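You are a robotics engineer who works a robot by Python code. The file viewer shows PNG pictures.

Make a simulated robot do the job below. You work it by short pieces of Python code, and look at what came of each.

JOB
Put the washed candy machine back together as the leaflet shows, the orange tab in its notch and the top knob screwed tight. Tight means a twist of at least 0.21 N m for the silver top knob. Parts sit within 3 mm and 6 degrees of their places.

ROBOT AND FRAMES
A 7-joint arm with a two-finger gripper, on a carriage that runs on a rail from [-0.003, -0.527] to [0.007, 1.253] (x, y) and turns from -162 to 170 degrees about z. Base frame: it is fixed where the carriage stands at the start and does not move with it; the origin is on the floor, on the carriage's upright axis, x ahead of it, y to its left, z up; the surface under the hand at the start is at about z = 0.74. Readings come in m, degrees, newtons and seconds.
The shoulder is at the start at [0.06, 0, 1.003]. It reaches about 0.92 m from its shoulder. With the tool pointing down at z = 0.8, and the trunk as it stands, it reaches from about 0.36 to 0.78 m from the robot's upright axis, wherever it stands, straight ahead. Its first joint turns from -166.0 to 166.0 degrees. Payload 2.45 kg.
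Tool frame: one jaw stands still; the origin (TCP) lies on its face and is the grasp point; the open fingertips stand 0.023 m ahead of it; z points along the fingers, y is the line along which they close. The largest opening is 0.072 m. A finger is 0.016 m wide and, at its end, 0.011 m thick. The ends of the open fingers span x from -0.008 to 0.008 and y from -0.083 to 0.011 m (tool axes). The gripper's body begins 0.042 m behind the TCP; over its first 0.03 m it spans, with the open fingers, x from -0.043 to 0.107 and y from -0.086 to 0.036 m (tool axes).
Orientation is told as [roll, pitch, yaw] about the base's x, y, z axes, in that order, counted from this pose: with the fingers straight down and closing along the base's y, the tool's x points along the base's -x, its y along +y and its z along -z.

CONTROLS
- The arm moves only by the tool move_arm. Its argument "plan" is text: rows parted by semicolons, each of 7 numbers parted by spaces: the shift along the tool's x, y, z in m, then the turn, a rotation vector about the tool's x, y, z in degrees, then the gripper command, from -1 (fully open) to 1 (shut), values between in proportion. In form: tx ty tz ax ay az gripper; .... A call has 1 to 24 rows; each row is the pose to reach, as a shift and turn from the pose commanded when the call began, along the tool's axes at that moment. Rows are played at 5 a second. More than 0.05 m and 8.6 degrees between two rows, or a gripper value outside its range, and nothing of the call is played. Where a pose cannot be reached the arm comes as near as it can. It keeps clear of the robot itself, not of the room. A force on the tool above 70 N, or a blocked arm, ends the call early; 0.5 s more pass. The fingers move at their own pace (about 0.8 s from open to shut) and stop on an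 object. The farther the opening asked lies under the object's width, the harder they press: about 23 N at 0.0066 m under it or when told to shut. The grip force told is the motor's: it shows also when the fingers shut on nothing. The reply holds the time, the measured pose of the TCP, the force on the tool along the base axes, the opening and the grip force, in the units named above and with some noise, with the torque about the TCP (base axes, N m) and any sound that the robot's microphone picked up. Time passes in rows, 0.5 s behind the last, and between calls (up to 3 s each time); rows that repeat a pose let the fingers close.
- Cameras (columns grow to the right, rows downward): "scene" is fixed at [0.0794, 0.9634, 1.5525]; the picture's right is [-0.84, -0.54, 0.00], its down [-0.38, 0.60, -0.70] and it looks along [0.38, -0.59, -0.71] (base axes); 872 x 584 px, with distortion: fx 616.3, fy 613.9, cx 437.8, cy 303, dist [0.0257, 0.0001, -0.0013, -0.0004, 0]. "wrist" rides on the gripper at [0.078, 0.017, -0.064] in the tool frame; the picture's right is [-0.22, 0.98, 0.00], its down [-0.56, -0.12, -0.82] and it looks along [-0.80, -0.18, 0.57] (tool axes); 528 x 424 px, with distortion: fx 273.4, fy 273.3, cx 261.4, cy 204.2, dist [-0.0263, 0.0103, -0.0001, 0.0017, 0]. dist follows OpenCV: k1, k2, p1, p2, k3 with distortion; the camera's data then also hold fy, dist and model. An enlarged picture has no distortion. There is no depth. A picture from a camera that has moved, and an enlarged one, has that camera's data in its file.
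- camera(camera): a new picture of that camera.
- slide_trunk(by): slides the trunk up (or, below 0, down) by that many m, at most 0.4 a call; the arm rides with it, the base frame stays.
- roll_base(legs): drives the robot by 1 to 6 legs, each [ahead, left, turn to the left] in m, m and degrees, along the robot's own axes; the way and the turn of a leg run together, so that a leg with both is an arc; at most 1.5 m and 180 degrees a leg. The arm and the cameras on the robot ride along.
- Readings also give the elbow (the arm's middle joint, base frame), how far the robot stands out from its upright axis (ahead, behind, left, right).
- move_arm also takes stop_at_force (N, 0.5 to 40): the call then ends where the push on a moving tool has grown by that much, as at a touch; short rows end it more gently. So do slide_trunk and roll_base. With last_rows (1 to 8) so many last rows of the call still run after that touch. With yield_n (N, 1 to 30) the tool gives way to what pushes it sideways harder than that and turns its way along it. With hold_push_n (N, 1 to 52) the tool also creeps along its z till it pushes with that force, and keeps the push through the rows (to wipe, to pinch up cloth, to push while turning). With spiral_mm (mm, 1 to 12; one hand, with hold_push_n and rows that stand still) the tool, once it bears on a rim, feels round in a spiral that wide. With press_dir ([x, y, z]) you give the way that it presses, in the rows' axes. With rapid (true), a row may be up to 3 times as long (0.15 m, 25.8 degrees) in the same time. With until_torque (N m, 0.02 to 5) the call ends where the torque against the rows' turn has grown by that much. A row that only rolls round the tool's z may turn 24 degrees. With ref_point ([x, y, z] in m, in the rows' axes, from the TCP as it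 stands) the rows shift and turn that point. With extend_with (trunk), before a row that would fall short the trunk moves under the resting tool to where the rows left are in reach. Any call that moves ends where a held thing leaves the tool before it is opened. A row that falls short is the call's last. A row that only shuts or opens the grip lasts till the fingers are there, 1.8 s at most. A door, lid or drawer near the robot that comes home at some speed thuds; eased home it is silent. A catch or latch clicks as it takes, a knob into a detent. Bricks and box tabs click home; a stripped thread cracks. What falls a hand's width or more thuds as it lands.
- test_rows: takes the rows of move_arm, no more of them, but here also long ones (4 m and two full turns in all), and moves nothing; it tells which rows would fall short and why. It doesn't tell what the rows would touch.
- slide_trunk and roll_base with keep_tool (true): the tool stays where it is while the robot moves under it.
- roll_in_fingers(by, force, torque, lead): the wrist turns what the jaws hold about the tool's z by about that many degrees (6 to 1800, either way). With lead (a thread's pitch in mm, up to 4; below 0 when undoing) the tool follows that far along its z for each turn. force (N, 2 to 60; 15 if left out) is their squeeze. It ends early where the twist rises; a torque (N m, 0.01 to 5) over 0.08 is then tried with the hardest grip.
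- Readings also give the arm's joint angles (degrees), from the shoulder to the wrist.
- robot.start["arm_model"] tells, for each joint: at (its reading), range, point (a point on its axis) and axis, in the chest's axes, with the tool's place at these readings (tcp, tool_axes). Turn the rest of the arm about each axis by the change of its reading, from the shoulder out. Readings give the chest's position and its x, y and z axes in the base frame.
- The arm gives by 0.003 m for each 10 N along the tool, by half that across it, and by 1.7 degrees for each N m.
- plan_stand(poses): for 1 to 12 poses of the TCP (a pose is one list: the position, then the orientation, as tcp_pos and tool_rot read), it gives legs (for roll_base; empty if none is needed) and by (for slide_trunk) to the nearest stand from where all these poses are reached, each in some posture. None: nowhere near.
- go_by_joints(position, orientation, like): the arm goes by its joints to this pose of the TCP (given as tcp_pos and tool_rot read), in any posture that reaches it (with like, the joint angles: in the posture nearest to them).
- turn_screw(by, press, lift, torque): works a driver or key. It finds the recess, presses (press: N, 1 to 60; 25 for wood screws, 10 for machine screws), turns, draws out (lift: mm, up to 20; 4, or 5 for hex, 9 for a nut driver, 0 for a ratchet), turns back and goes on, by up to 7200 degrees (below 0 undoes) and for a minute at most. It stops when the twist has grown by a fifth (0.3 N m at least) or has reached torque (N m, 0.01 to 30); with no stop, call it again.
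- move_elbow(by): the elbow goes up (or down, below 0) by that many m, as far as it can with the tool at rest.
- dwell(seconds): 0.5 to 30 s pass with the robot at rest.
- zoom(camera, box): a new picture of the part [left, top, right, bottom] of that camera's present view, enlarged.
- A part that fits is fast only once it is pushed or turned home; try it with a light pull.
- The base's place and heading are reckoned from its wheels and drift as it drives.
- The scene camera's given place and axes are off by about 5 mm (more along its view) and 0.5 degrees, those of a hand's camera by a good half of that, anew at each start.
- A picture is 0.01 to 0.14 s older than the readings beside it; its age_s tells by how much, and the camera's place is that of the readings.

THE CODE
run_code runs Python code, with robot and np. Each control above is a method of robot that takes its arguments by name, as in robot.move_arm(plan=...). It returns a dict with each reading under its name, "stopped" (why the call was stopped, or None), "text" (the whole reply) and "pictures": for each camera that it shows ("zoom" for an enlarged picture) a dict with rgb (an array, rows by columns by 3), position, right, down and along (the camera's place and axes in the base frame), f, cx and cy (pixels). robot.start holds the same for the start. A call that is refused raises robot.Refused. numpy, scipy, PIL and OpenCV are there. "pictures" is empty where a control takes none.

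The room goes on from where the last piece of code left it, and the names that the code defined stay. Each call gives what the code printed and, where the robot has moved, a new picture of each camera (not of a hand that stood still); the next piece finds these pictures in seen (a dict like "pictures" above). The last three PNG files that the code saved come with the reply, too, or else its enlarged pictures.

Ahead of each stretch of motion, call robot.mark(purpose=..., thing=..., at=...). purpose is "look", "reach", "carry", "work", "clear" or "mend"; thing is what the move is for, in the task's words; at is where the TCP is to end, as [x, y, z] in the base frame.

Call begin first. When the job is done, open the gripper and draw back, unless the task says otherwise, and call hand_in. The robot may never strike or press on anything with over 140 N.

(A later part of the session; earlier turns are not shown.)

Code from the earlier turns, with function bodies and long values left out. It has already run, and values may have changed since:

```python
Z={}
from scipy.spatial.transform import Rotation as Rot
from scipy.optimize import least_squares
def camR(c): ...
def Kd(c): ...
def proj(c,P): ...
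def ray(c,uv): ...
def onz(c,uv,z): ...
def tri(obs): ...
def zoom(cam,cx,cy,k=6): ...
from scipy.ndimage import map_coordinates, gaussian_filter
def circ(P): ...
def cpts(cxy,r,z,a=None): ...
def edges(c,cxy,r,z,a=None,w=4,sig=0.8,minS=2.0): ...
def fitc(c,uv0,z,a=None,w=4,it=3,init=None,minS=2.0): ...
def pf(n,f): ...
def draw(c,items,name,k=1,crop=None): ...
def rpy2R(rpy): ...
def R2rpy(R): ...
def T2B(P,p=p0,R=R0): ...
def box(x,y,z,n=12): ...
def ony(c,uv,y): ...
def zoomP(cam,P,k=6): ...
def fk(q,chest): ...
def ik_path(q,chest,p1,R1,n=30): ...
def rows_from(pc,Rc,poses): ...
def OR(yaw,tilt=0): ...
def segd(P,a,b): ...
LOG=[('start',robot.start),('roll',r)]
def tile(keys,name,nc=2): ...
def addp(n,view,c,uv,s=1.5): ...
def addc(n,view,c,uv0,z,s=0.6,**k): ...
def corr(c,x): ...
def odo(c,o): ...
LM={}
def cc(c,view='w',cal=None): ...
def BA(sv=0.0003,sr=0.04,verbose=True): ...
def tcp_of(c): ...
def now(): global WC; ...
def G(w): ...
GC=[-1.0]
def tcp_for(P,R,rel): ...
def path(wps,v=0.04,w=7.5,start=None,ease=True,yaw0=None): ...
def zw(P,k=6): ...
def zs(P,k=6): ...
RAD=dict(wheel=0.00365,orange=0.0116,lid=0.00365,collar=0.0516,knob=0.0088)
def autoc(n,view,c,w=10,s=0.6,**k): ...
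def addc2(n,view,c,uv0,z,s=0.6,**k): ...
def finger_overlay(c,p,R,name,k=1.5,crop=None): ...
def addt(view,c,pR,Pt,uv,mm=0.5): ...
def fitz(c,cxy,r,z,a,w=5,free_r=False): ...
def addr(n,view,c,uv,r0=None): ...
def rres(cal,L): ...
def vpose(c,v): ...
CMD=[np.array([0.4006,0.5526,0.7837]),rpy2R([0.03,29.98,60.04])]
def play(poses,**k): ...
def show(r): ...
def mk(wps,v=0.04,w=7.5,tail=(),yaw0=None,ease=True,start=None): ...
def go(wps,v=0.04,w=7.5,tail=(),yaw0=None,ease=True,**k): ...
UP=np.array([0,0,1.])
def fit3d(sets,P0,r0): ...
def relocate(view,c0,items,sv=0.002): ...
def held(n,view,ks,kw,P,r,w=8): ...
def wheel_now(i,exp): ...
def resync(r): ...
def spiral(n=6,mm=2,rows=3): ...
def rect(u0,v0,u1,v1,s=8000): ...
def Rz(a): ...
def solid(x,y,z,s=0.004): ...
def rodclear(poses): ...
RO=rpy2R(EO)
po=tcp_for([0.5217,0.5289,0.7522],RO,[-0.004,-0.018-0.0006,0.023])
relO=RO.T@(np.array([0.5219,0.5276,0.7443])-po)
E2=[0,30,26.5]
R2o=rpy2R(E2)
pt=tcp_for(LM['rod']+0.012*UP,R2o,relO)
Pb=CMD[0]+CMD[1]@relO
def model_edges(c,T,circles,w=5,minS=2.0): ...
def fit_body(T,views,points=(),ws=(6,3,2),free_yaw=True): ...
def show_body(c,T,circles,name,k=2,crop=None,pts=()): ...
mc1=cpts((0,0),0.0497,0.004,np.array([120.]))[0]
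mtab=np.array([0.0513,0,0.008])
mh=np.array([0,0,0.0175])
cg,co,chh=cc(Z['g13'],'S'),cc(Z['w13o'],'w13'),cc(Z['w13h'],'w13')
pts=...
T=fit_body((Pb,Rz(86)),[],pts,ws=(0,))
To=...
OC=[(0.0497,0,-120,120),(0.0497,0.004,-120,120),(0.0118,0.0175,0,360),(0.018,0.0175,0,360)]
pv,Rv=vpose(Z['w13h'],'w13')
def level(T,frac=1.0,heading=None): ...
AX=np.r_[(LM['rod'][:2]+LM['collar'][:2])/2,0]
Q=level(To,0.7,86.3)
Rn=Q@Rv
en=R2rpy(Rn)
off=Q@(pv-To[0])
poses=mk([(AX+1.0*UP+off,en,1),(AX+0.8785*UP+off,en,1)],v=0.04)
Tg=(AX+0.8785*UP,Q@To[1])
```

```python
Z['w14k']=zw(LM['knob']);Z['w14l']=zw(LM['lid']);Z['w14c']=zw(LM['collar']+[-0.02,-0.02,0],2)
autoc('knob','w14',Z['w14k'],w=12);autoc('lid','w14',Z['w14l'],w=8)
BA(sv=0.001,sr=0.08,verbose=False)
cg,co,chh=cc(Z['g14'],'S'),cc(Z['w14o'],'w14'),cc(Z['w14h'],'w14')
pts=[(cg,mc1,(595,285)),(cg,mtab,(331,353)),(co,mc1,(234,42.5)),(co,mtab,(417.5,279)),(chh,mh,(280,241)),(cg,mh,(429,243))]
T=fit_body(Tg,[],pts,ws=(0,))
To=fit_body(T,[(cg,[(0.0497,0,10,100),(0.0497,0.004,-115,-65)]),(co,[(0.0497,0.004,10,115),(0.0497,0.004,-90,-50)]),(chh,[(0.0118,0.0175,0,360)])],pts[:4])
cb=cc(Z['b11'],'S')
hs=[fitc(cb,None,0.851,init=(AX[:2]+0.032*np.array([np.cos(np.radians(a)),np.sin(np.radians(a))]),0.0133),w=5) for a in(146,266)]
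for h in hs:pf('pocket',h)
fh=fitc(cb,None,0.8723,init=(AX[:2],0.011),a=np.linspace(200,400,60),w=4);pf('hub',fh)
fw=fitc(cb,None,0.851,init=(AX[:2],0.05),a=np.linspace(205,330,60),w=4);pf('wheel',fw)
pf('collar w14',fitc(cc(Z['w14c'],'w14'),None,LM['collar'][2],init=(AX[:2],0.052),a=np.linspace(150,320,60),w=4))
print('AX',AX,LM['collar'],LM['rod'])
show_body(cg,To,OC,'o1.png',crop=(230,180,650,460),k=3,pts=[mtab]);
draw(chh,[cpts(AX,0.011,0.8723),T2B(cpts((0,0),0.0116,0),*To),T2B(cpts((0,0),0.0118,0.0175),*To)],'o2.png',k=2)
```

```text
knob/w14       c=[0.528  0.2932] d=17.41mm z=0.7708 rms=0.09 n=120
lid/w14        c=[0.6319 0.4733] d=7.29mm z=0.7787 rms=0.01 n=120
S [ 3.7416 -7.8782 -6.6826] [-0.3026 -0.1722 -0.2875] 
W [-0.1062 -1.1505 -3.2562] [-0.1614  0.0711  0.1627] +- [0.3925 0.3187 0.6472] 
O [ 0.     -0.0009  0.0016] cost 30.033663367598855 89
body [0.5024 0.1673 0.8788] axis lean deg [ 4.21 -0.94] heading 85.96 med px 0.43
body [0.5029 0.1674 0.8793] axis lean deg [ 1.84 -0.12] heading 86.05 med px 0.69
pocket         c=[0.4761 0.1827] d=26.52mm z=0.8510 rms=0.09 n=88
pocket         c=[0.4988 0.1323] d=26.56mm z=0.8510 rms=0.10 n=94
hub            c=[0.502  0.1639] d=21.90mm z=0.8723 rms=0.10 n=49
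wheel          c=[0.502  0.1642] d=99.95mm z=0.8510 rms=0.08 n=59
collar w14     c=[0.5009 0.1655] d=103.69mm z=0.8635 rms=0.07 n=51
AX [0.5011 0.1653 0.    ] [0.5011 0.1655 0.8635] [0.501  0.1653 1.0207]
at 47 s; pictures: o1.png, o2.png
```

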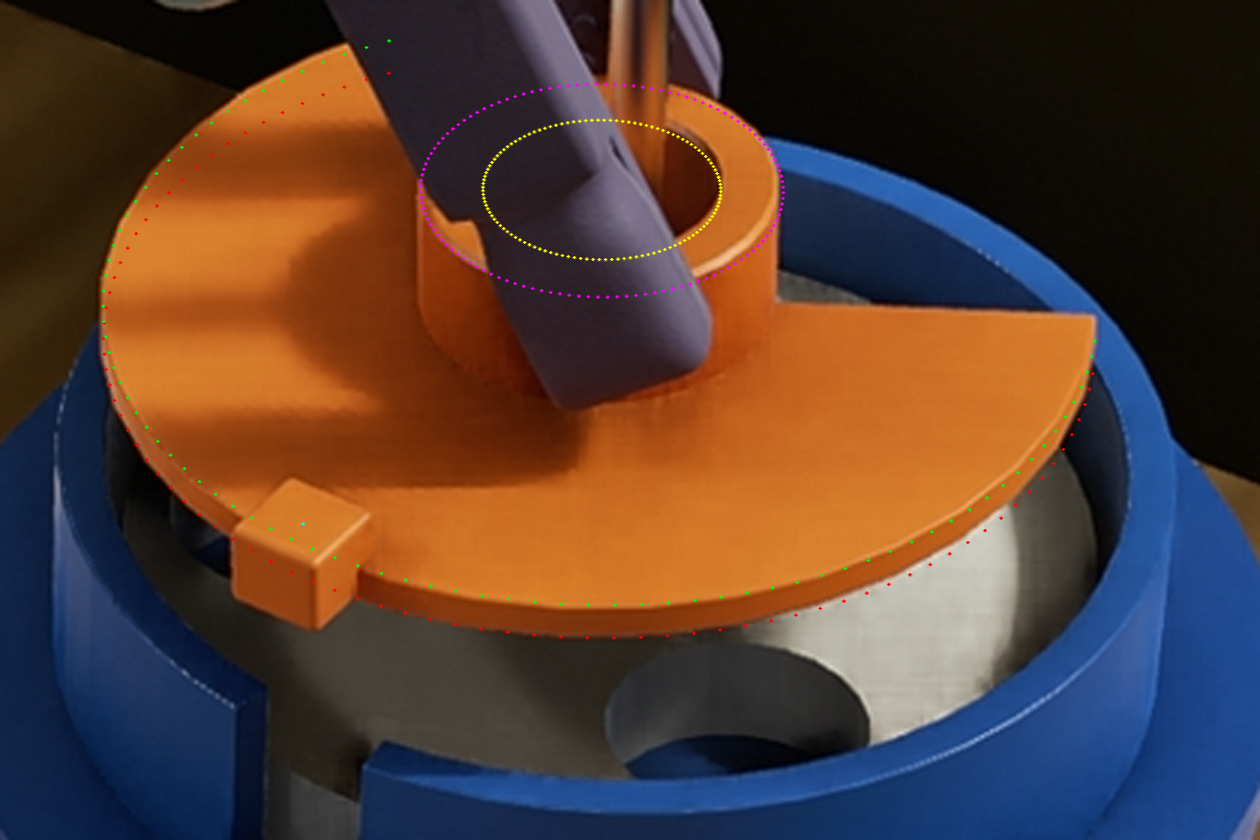

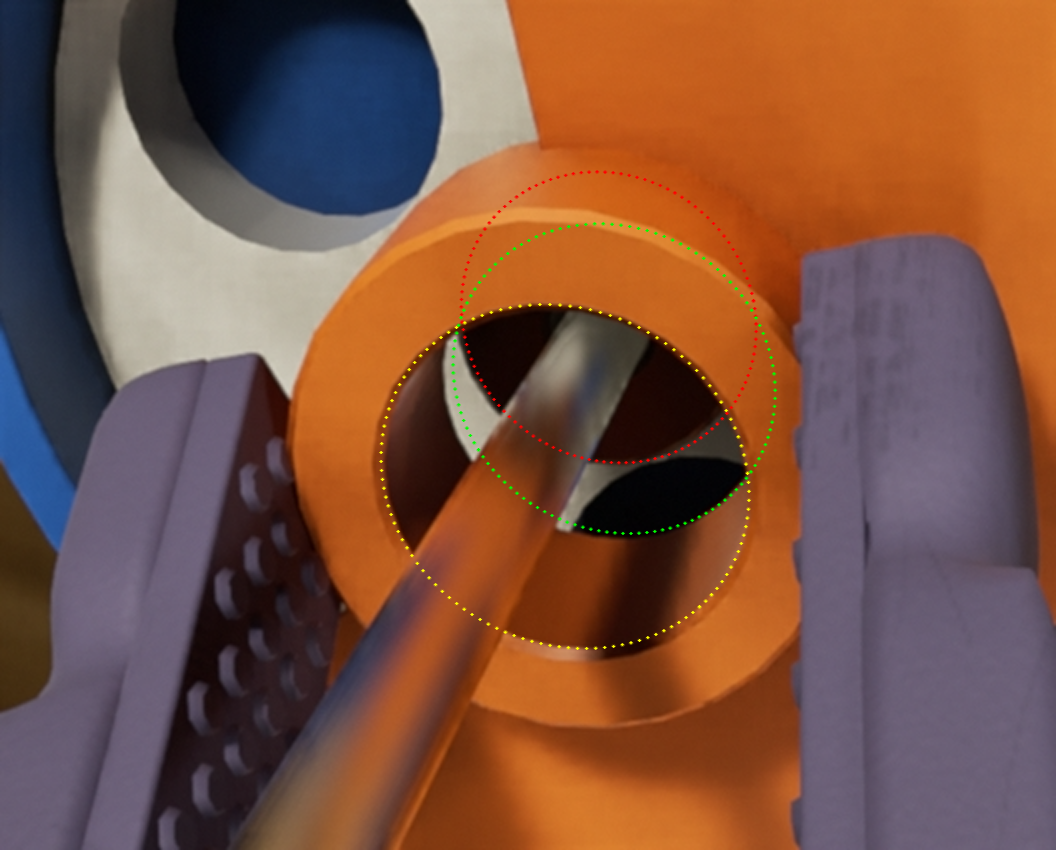

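```python
p14=CMD[0].copy();T14=(To[0]+[0.0004,-0.0003,0],To[1])
r=play([(p14+[-0.0012,-0.0012,-0.002],CMD[1],1),(p14+[-0.002,-0.0019,-0.004],CMD[1],1)])
def view_pose(v,names=('knob','lid'),arcs=(),w=14,sv=0.0012):
    items=[]
    for n in names:
        c=zw(LM[n]);d=cc(c);f=fitc(d,None,LM[n][2],init=(LM[n][:2],RAD[n]),w=w if RAD[n]>0.005 else 9,it=4)
        if abs(f['r']/RAD[n]-1)>0.05: print('BAD',n,f['r']);continue
        items.append((LM[n],c,proj(d,[*f['c'],LM[n][2]])[0],0.8))
    for n,a,k,dP in arcs:
        c=zw(LM[n]+dP,k);d=cc(c)
        if items: relocate(v,None,items,sv);d=cc(c,v)
        f=fitc(d,None,LM[n][2],init=(LM[n][:2],RAD[n]),a=a,w=3,it=3);items.append((LM[n],c,proj(d,[*f['c'],LM[n][2]])[0],0.6))
    s=relocate(v,None,items,sv);pv,Rv=vpose(WC,v);print(v,'pose',pv,R2rpy(Rv).round(2),'res',s.fun[:-6].round(1));return pv,Rv
pa,Ra=vpose(Z['w14h'],'w14')
pv,Rv=view_pose('w15',arcs=[('collar',np.linspace(150,320,60),2,np.array([-0.02,-0.02,0]))])
Pn=pv+Rv@Ra.T@(T14[0]-pa);print('plate',Pn,'moved',(pv-pa)*1e3)
Z['w15h']=zw(Pn+0.015*UP,3.5);Tn=(Pn,Rv@Ra.T@T14[1])
draw(cc(Z['w15h'],'w15'),[cpts(AX,0.011,0.8723),T2B(cpts((0,0),0.0118,0),*Tn)],'o2.png',k=2)
```

```text
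time: 47.5 | wrist_force: [-0.1, 0.5, 0.3] | wrist_torque: [0.0, 0.02, 0.03] | width: 0.0343 | gripper_force: 23.0 | joint angles: [12.4, 39.3, -3.8, 100.4, -36.9, 71.6, -54.1] | stopped: None
  cmd [0.496  0.1812 0.9087] rot [ 1.13 25.63 28.98] cam-cmd [ 1.3  1.8 -0.3] tcp-cmd [ 2.1  0.8 -0.4] fk-cmd [ 0.2  1.5 -1.9] rows 2
w15 pose [0.4977 0.1832 0.9076] [ 1.12 25.66 29.02] res [-0.3 -0.8  0.2  0.2  0.3  0.9]
plate [0.5008 0.1655 0.8737] moved [-2.5213 -1.4945 -5.6796]
at 48 s; pictures: scene, wrist, o2.png
```

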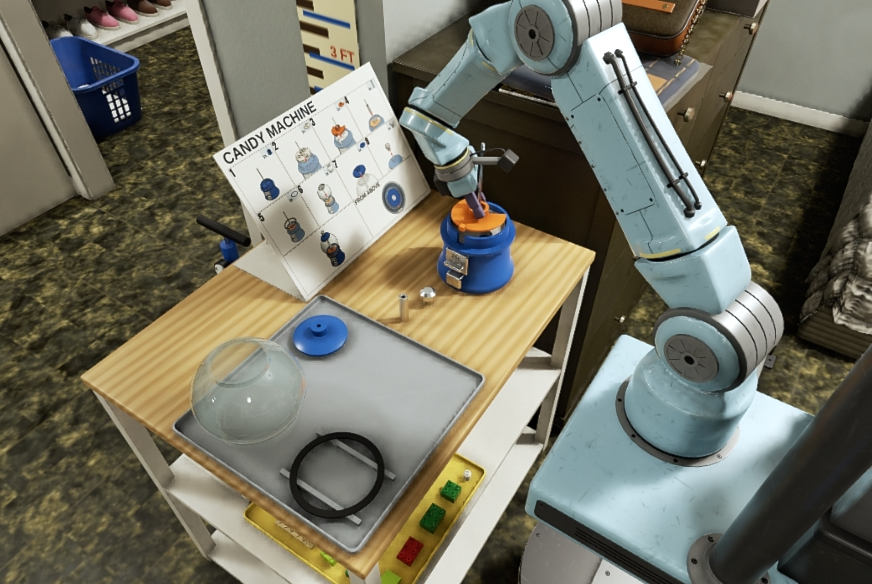

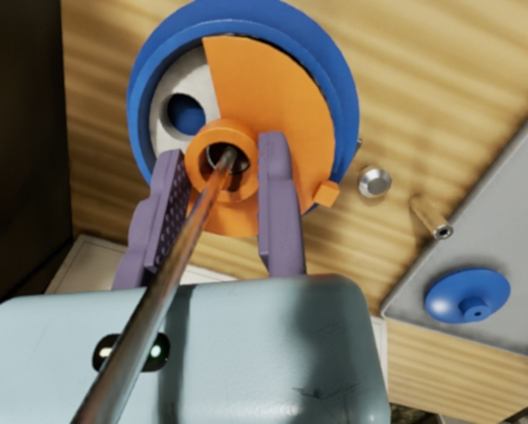

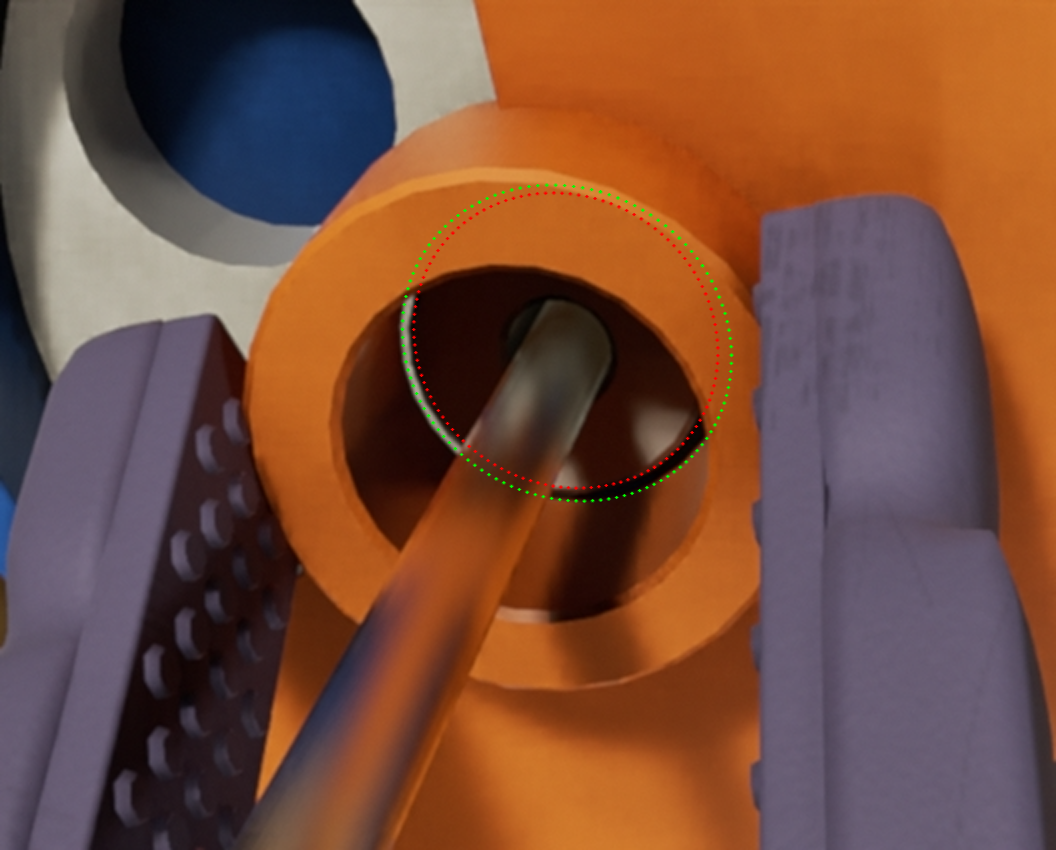

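```python
p15=CMD[0].copy()
r=play([(p15+[0.0002,0,-d],CMD[1],1) for d in(0.002,0.005,0.01,0.015,0.019,0.021,0.023,0.025)],stop_at_force=5)
Z['g16']=zs(LM['collar'],6);Z['w16']=zw(LM['collar'],1.5)
tile(['w16'],'t1.png',1);tile(['g16'],'t3.png',1)
```

```text
time: 48.6 | wrist_force: [-0.4, 0.5, -0.4] | wrist_torque: [-0.01, -0.01, 0.04] | width: 0.0336 | gripper_force: 23.0 | joint angles: [12.4, 39.3, -3.7, 100.4, -36.8, 71.5, -54.0] | stopped: stopped in row 3: the force on the tool changed by as much as was asked; the commanded pose now lies on the row's line, as far along as the tool got
  >> ["stopped in row 3: the force on the tool changed by as much as was asked; the commanded pose now lies on the row's line, as far along as the tool got"]
  CMD resynced
  cmd [0.4968 0.1818 0.9064] rot [ 1.08 25.8  28.93] cam-cmd [0.8 0.4 0.4] tcp-cmd [-0.8 -0.4 -0.4] fk-cmd [ 0.1  1.6 -0.1] rows 8
at 49 s; pictures: scene, wrist, t1.png, t3.png
```

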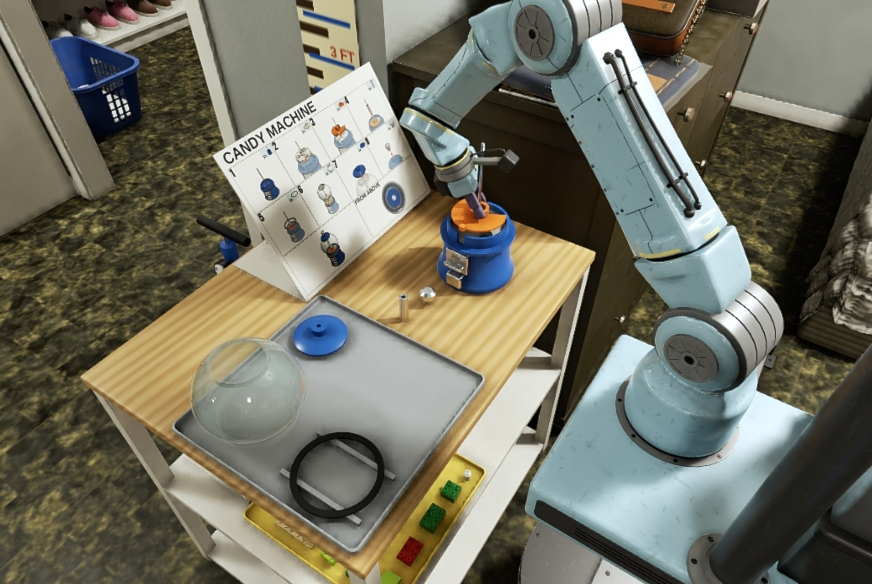

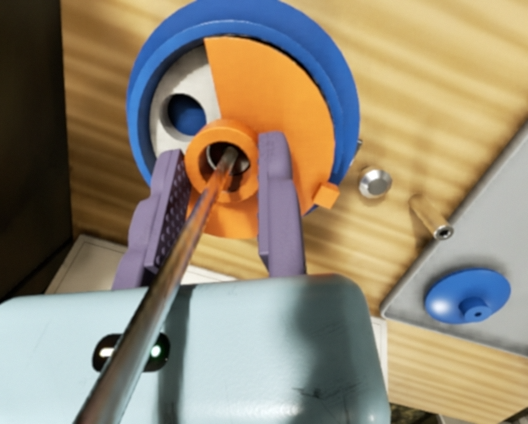

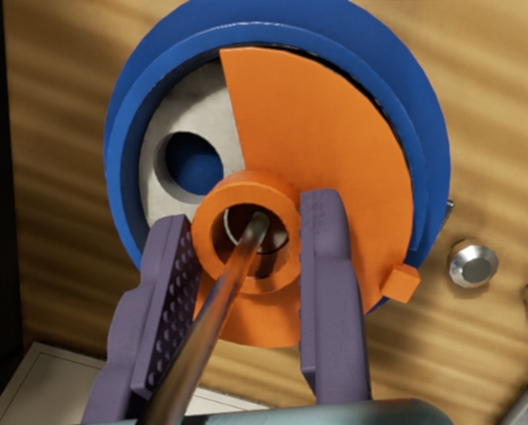

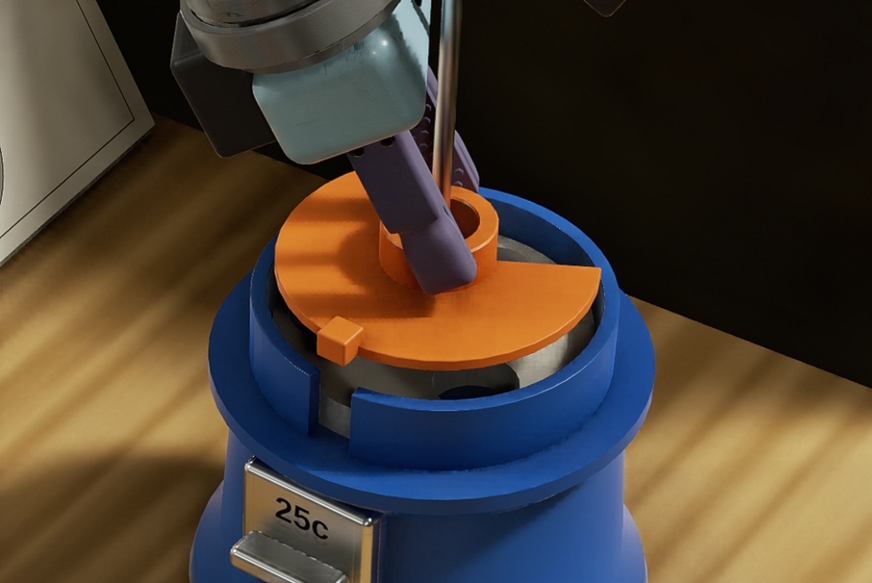

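```python
pv,Rv=view_pose('w16',arcs=[('collar',np.linspace(150,320,60),2,np.array([-0.02,-0.02,0]))])
Z['w16h']=zw(AX+0.88*UP,6)
c=cc(Z['w16h'],'w16');c2=dict(c);c2['rgb']=(255*(c['rgb']/255.)**0.55).astype(np.uint8)
draw(c2,[cpts(AX,0.011,0.8723,np.arange(0,360,10)),[AX+[0.011,0,0.8723]],[AX+[0,0.011,0.8723]]],'o2.png',k=2.5)
print(c['position'])
```

```text
w16 pose [0.4974 0.1831 0.9077] [ 1.11 25.74 28.99] res [-1.1 -0.6  0.7  0.5  0.8  0.3]
[0.45   0.176  1.0018]
at 49 s; pictures: o2.png
```

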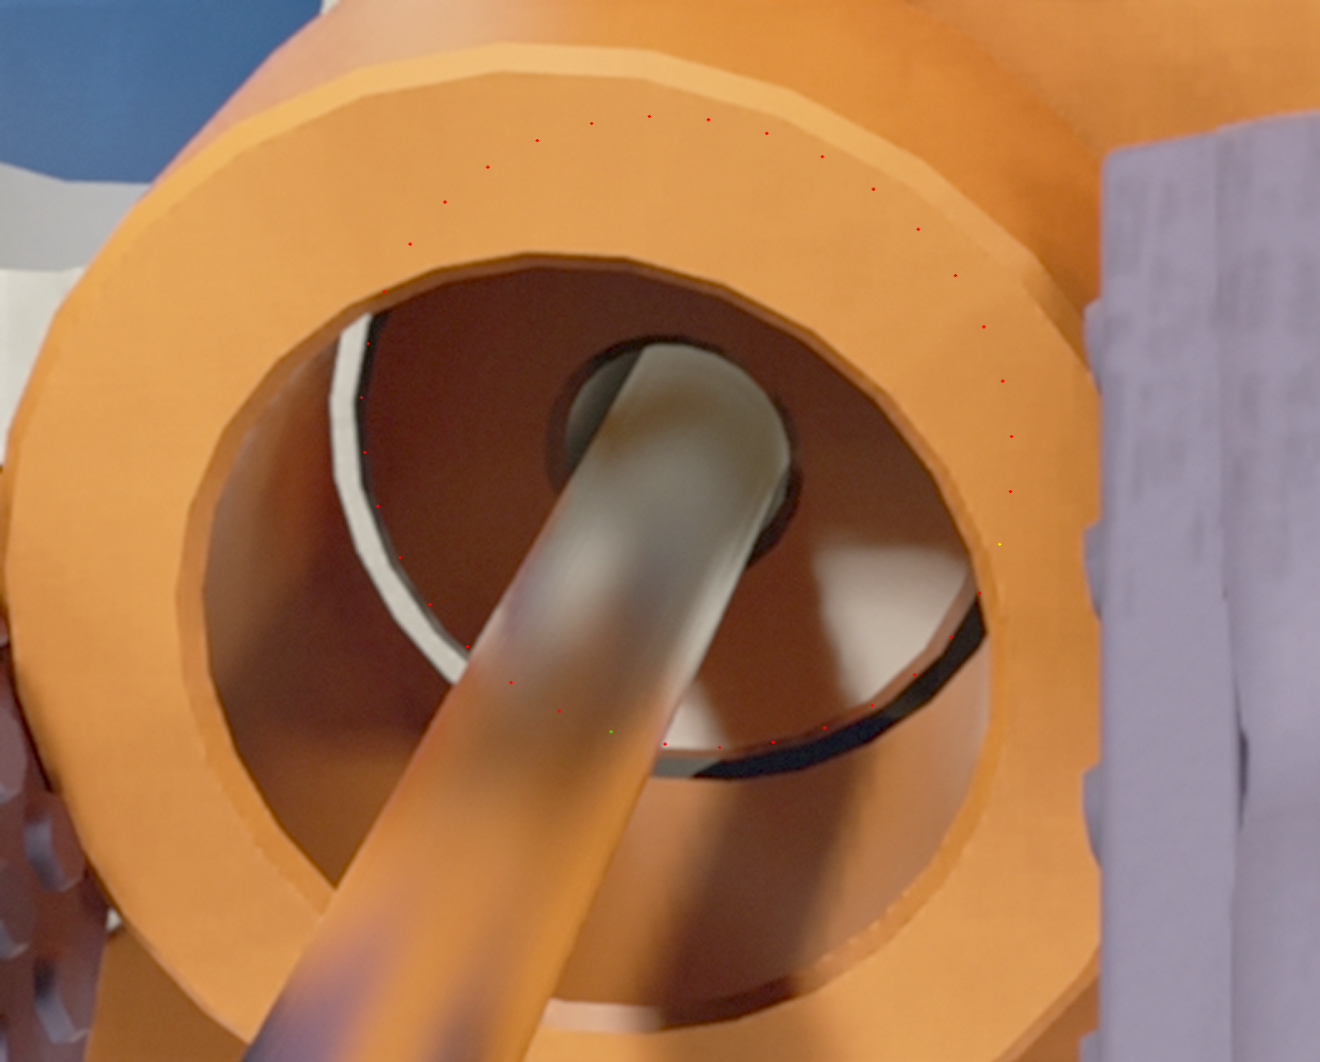

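```python
def push_rows(shifts,n,**k):
    d=(CMD[1].T@[0,0,-1.]).round(4).tolist()
    r=robot.move_arm(plan=rows_from(*CMD,[(CMD[0]+np.array(s),CMD[1],GC[0]) for s in shifts]),hold_push_n=n,press_dir=d,**k);LOG.append(('push',r));show(r);resync(r);return r
r=push_rows([[0.0002*i,0,0] for i in range(1,9)],2)
Z['g17']=zs(LM['collar'],6);Z['w17h']=zw(AX+0.875*UP,4)
tile(['w17h'],'t1.png',1);tile(['g17'],'t3.png',1)
```

```text
time: 50.4 | wrist_force: [-1.1, -0.1, -0.4] | wrist_torque: [0.03, 0.03, 0.0] | width: 0.0336 | gripper_force: 23.6 | joint angles: [12.4, 39.8, -3.7, 100.3, -36.7, 71.1, -53.7] | stopped: None
  now [0.4982 0.1828 0.9028] [ 1.17 25.7  29.01]
at 50 s; pictures: scene, wrist, t1.png, t3.png
```

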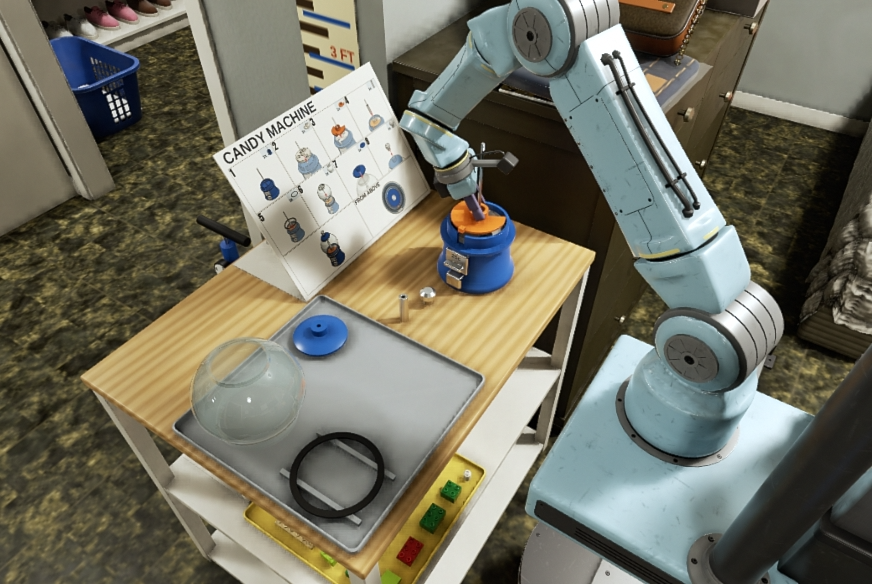

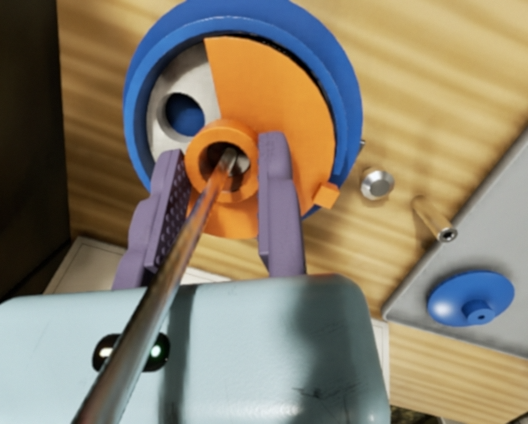

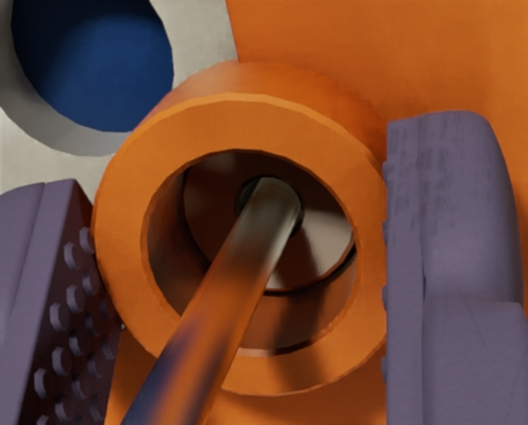

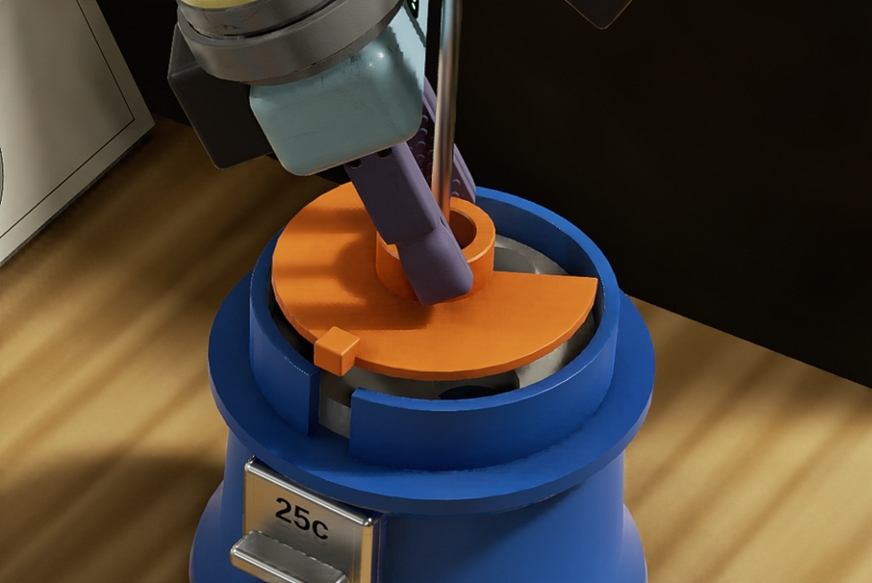

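```python
p17=CMD[0].copy()
r=play([(p17+[-0.0003,0,-d],CMD[1],1) for d in(0.003,0.007,0.011,0.014,0.016,0.018,0.020,0.022)],stop_at_force=5)
Z['g18']=zs(LM['collar'],6);Z['w18']=zw(LM['collar'],1.5)
tile(['w18'],'t1.png',1);tile(['g18'],'t3.png',1)
```

```text
time: 51.7 | wrist_force: [-2.2, -0.4, -0.6] | wrist_torque: [-0.02, 0.07, -0.05] | width: 0.0336 | gripper_force: 23.5 | joint angles: [12.5, 40.5, -3.7, 100.3, -36.5, 70.3, -53.3] | stopped: stopped in row 4: the force on the tool changed by as much as was asked; the commanded pose now lies on the row's line, as far along as the tool got
  >> ["stopped in row 4: the force on the tool changed by as much as was asked; the commanded pose now lies on the row's line, as far along as the tool got"]
  CMD resynced
  cmd [0.4977 0.183  0.8961] rot [ 1.23 25.72 28.99] cam-cmd [-0.4 -0.4  0.7] tcp-cmd [ 0.4  0.4 -0.7] fk-cmd [ 0.1 -0.7 -0.2] rows 8
at 52 s; pictures: scene, wrist, t1.png, t3.png
```

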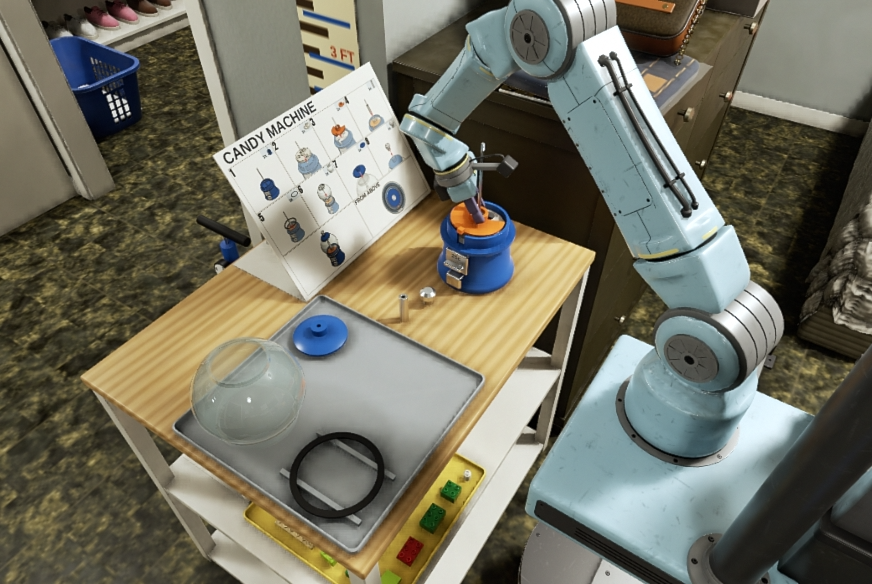

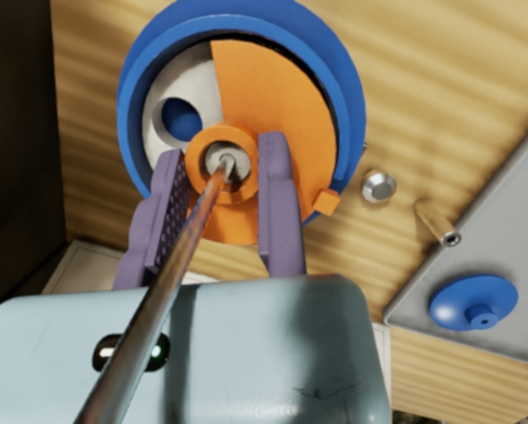

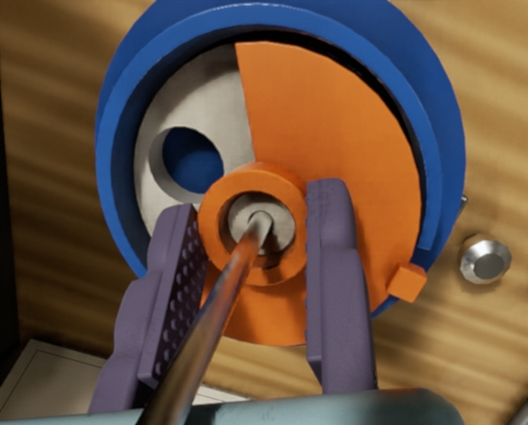

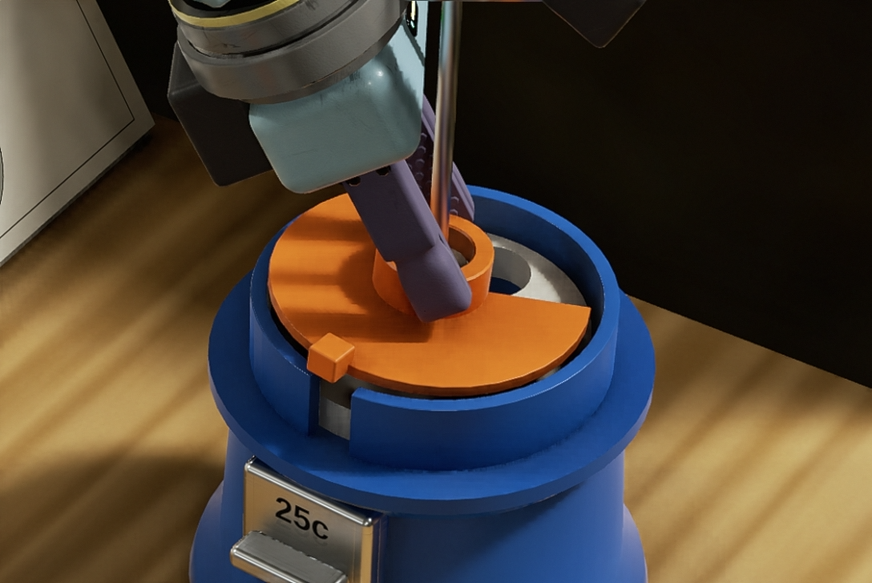

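```python
pv,Rv=view_pose('w18',arcs=[('collar',np.linspace(150,320,60),2,np.array([-0.02,-0.02,0]))])
Z['w18t']=zw(LM['n1']*.5+LM['n2']*.5,5);Z['w18h']=zw(AX+0.875*UP,4)
cg,co,ct,chh=cc(Z['g18'],'S'),cc(Z['w18'],'w18'),cc(Z['w18t'],'w18'),cc(Z['w18h'],'w18')
pts=[(cg,mc1,(589.5,307.5)),(cg,mtab,(331,346.5)),(co,mc1,(235.5,42.5)),(co,mtab,(407,285))]
T=fit_body((AX+0.862*UP,Rz(85)),[],pts+[(co,mh,(256,228))],ws=(0,))
To=fit_body(T,[(cg,[(0.0497,0,10,100),(0.0497,0.004,-115,-65)]),(co,[(0.0497,0.004,10,115),(0.0497,0.004,-90,-50)]),(chh,[(0.0118,0.0175,0,360)])],pts[:4])
tb=tri([(cg,(331,346.5)),(co,(407,285))]);print('tab',tb,'notch',LM['n1'],LM['n2'])
draw(ct,[LM['n1'],LM['n2'],cpts(AX,0.052,0.8635),cpts(AX,0.057,0.8635)],'o2.png',k=2)
draw(cg,[LM['n1'],LM['n2']],'o1.png',k=6,crop=(250,290,420,450))
```

```text
w18 pose [0.4985 0.1827 0.8967] [ 1.22 25.71 29.04] res [-0.8 -0.3  0.5  0.1  0.4  0.4]
body [0.5011 0.1683 0.8561] axis lean deg [  9.66 -11.89] heading 84.47 med px 0.36
body [0.5015 0.1684 0.855 ] axis lean deg [  7.22 -12.17] heading 84.43 med px 0.68
tab (array([0.5073, 0.2168, 0.8738]), array([0.0002, 0.0002])) notch [0.5121 0.2208 0.8638] [0.497  0.222  0.8634]
at 52 s; pictures: o2.png, o1.png
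```

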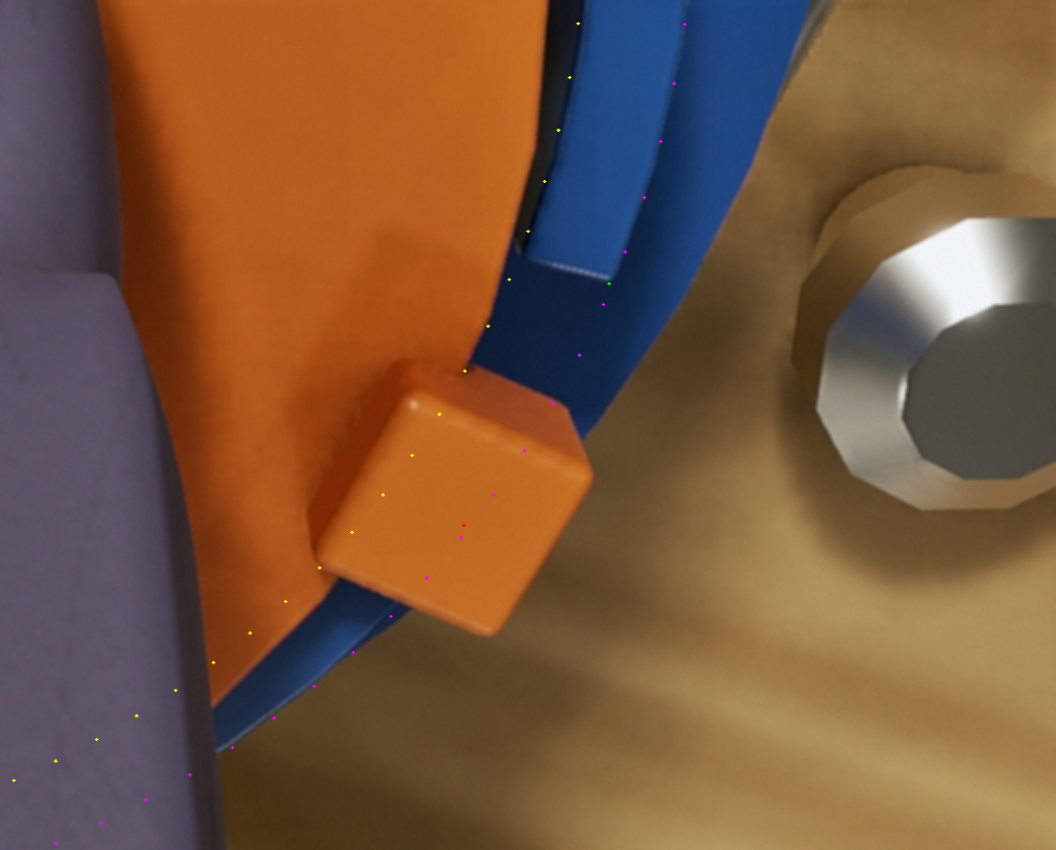

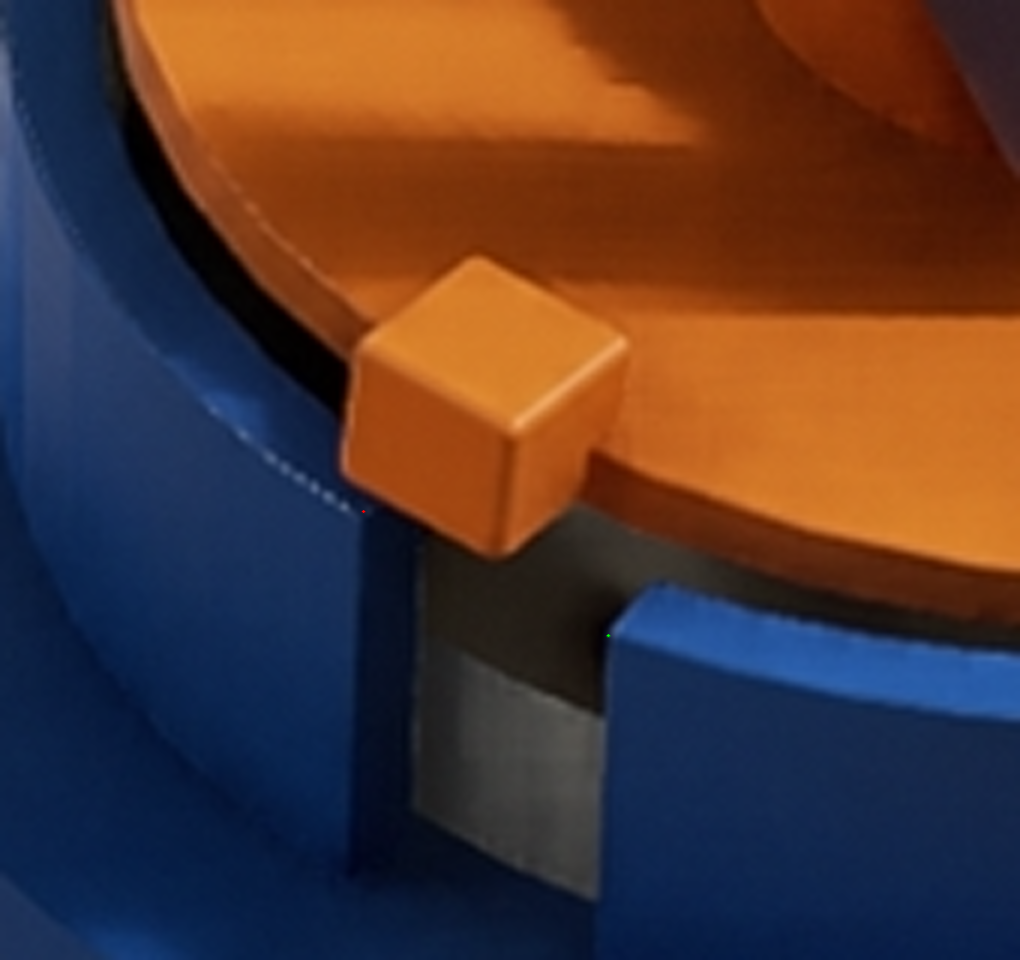

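```python
print('corner',tri([(cg,(589.5,307.5)),(co,(235.5,42.5))]))
f=fitc(chh,None,0.879,init=(AX[:2]+[0.001,0],0.0118),w=12);pf('bore',f)
uvh=proj(chh,[*f['c'],0.879])[0]
for z in(0.876,0.878,0.880,0.882):
    P=onz(chh,uvh,z);print(z,P,proj(cg,cpts(P,0.018,z,np.array([210.,270,300]))).round(1).tolist())
show_body(cg,To,OC,'o1.png',crop=(250,170,620,420),k=3.5,pts=[mtab]);show_body(co,To,OC,'o2.png',pts=[mtab])
```

```text
corner (array([0.4573, 0.1458, 0.8632]), array([0.0003, 0.0003]))
bore           c=[0.502  0.1651] d=24.41mm z=0.8790 rms=0.16 n=108
0.876 [0.5034 0.1648 0.876 ] [[490.1, 257.6], [460.6, 225.8], [431.4, 220.1]]
0.878 [0.5025 0.165  0.878 ] [[492.8, 253.7], [463.2, 221.8], [434.0, 216.1]]
0.88 [0.5015 0.1652 0.88  ] [[495.5, 249.7], [465.8, 217.8], [436.6, 212.2]]
0.882 [0.5006 0.1654 0.882 ] [[498.2, 245.7], [468.4, 213.8], [439.1, 208.2]]
at 52 s; pictures: o1.png, o2.png
```

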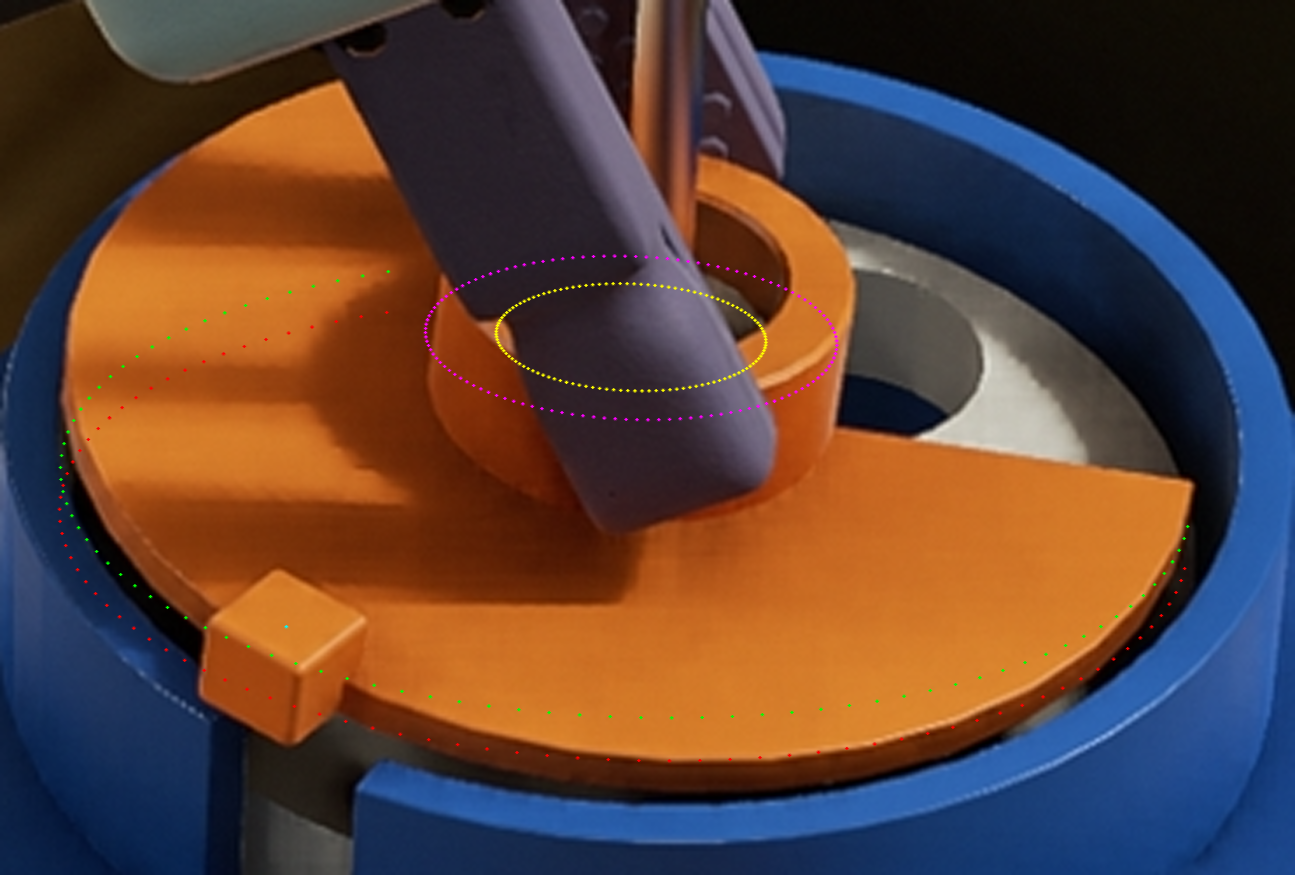

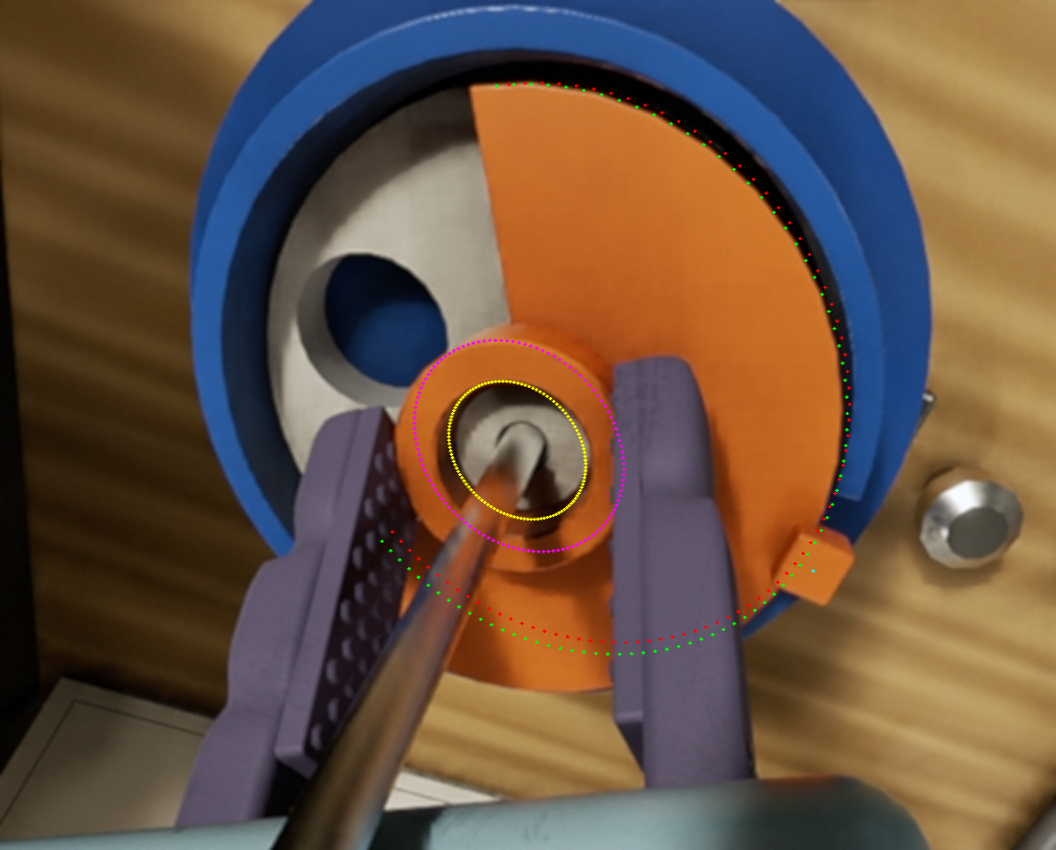

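```python
CMD[:]=[pv,Rv];piv=np.array([0.502,0.1655,0.870]);poses=[]
for a,t,dz in[(1.5,1,0),(2.6,2.5,0),(2.6,4,0.001),(2.6,4,0.004),(2.6,4,0.007),(2.6,4,0.009),(2.6,4,0.011),(2.6,4,0.013),(2.6,4,0.015)]:
    Q=Rz(a)@Rot.from_rotvec(Rv[:,1]*np.radians(t)).as_matrix()
    poses.append((piv+Q@(pv-piv)+[-0.0012,-0.0002,-dz],Q@Rv,1))
print(R2rpy(poses[-1][1]))
robot.mark(purpose='carry',thing='orange plate with tab',at=poses[-3][0].tolist())
r=play(poses,stop_at_force=6)
Z['g19']=zs(LM['collar'],6);Z['w19']=zw(LM['collar'],1.5)
tile(['w19'],'t1.png',1);tile(['g19'],'t3.png',1)
```

```text
[ 1.2655 29.7052 31.7393]
time: 54.2 | wrist_force: [1.4, -0.2, 1.1] | wrist_torque: [-0.02, 0.01, -0.02] | width: 0.0336 | gripper_force: 22.7 | joint angles: [10.7, 42.7, -4.7, 99.7, -39.6, 71.7, -53.7] | stopped: stopped in row 9: the force on the tool changed by as much as was asked; the commanded pose now lies on the row's line, as far along as the tool got
  >> ["stopped in row 9: the force on the tool changed by as much as was asked; the commanded pose now lies on the row's line, as far along as the tool got"]
  CMD resynced
  cmd [0.4975 0.1823 0.8844] rot [ 1.3  29.63 31.95] cam-cmd [ 0.2  0.6 -0.1] tcp-cmd [-0.2 -0.6  0.1] fk-cmd [-0.3  0.1 -0.4] rows 9
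at 54 s; pictures: scene, wrist, t1.png, t3.png
```

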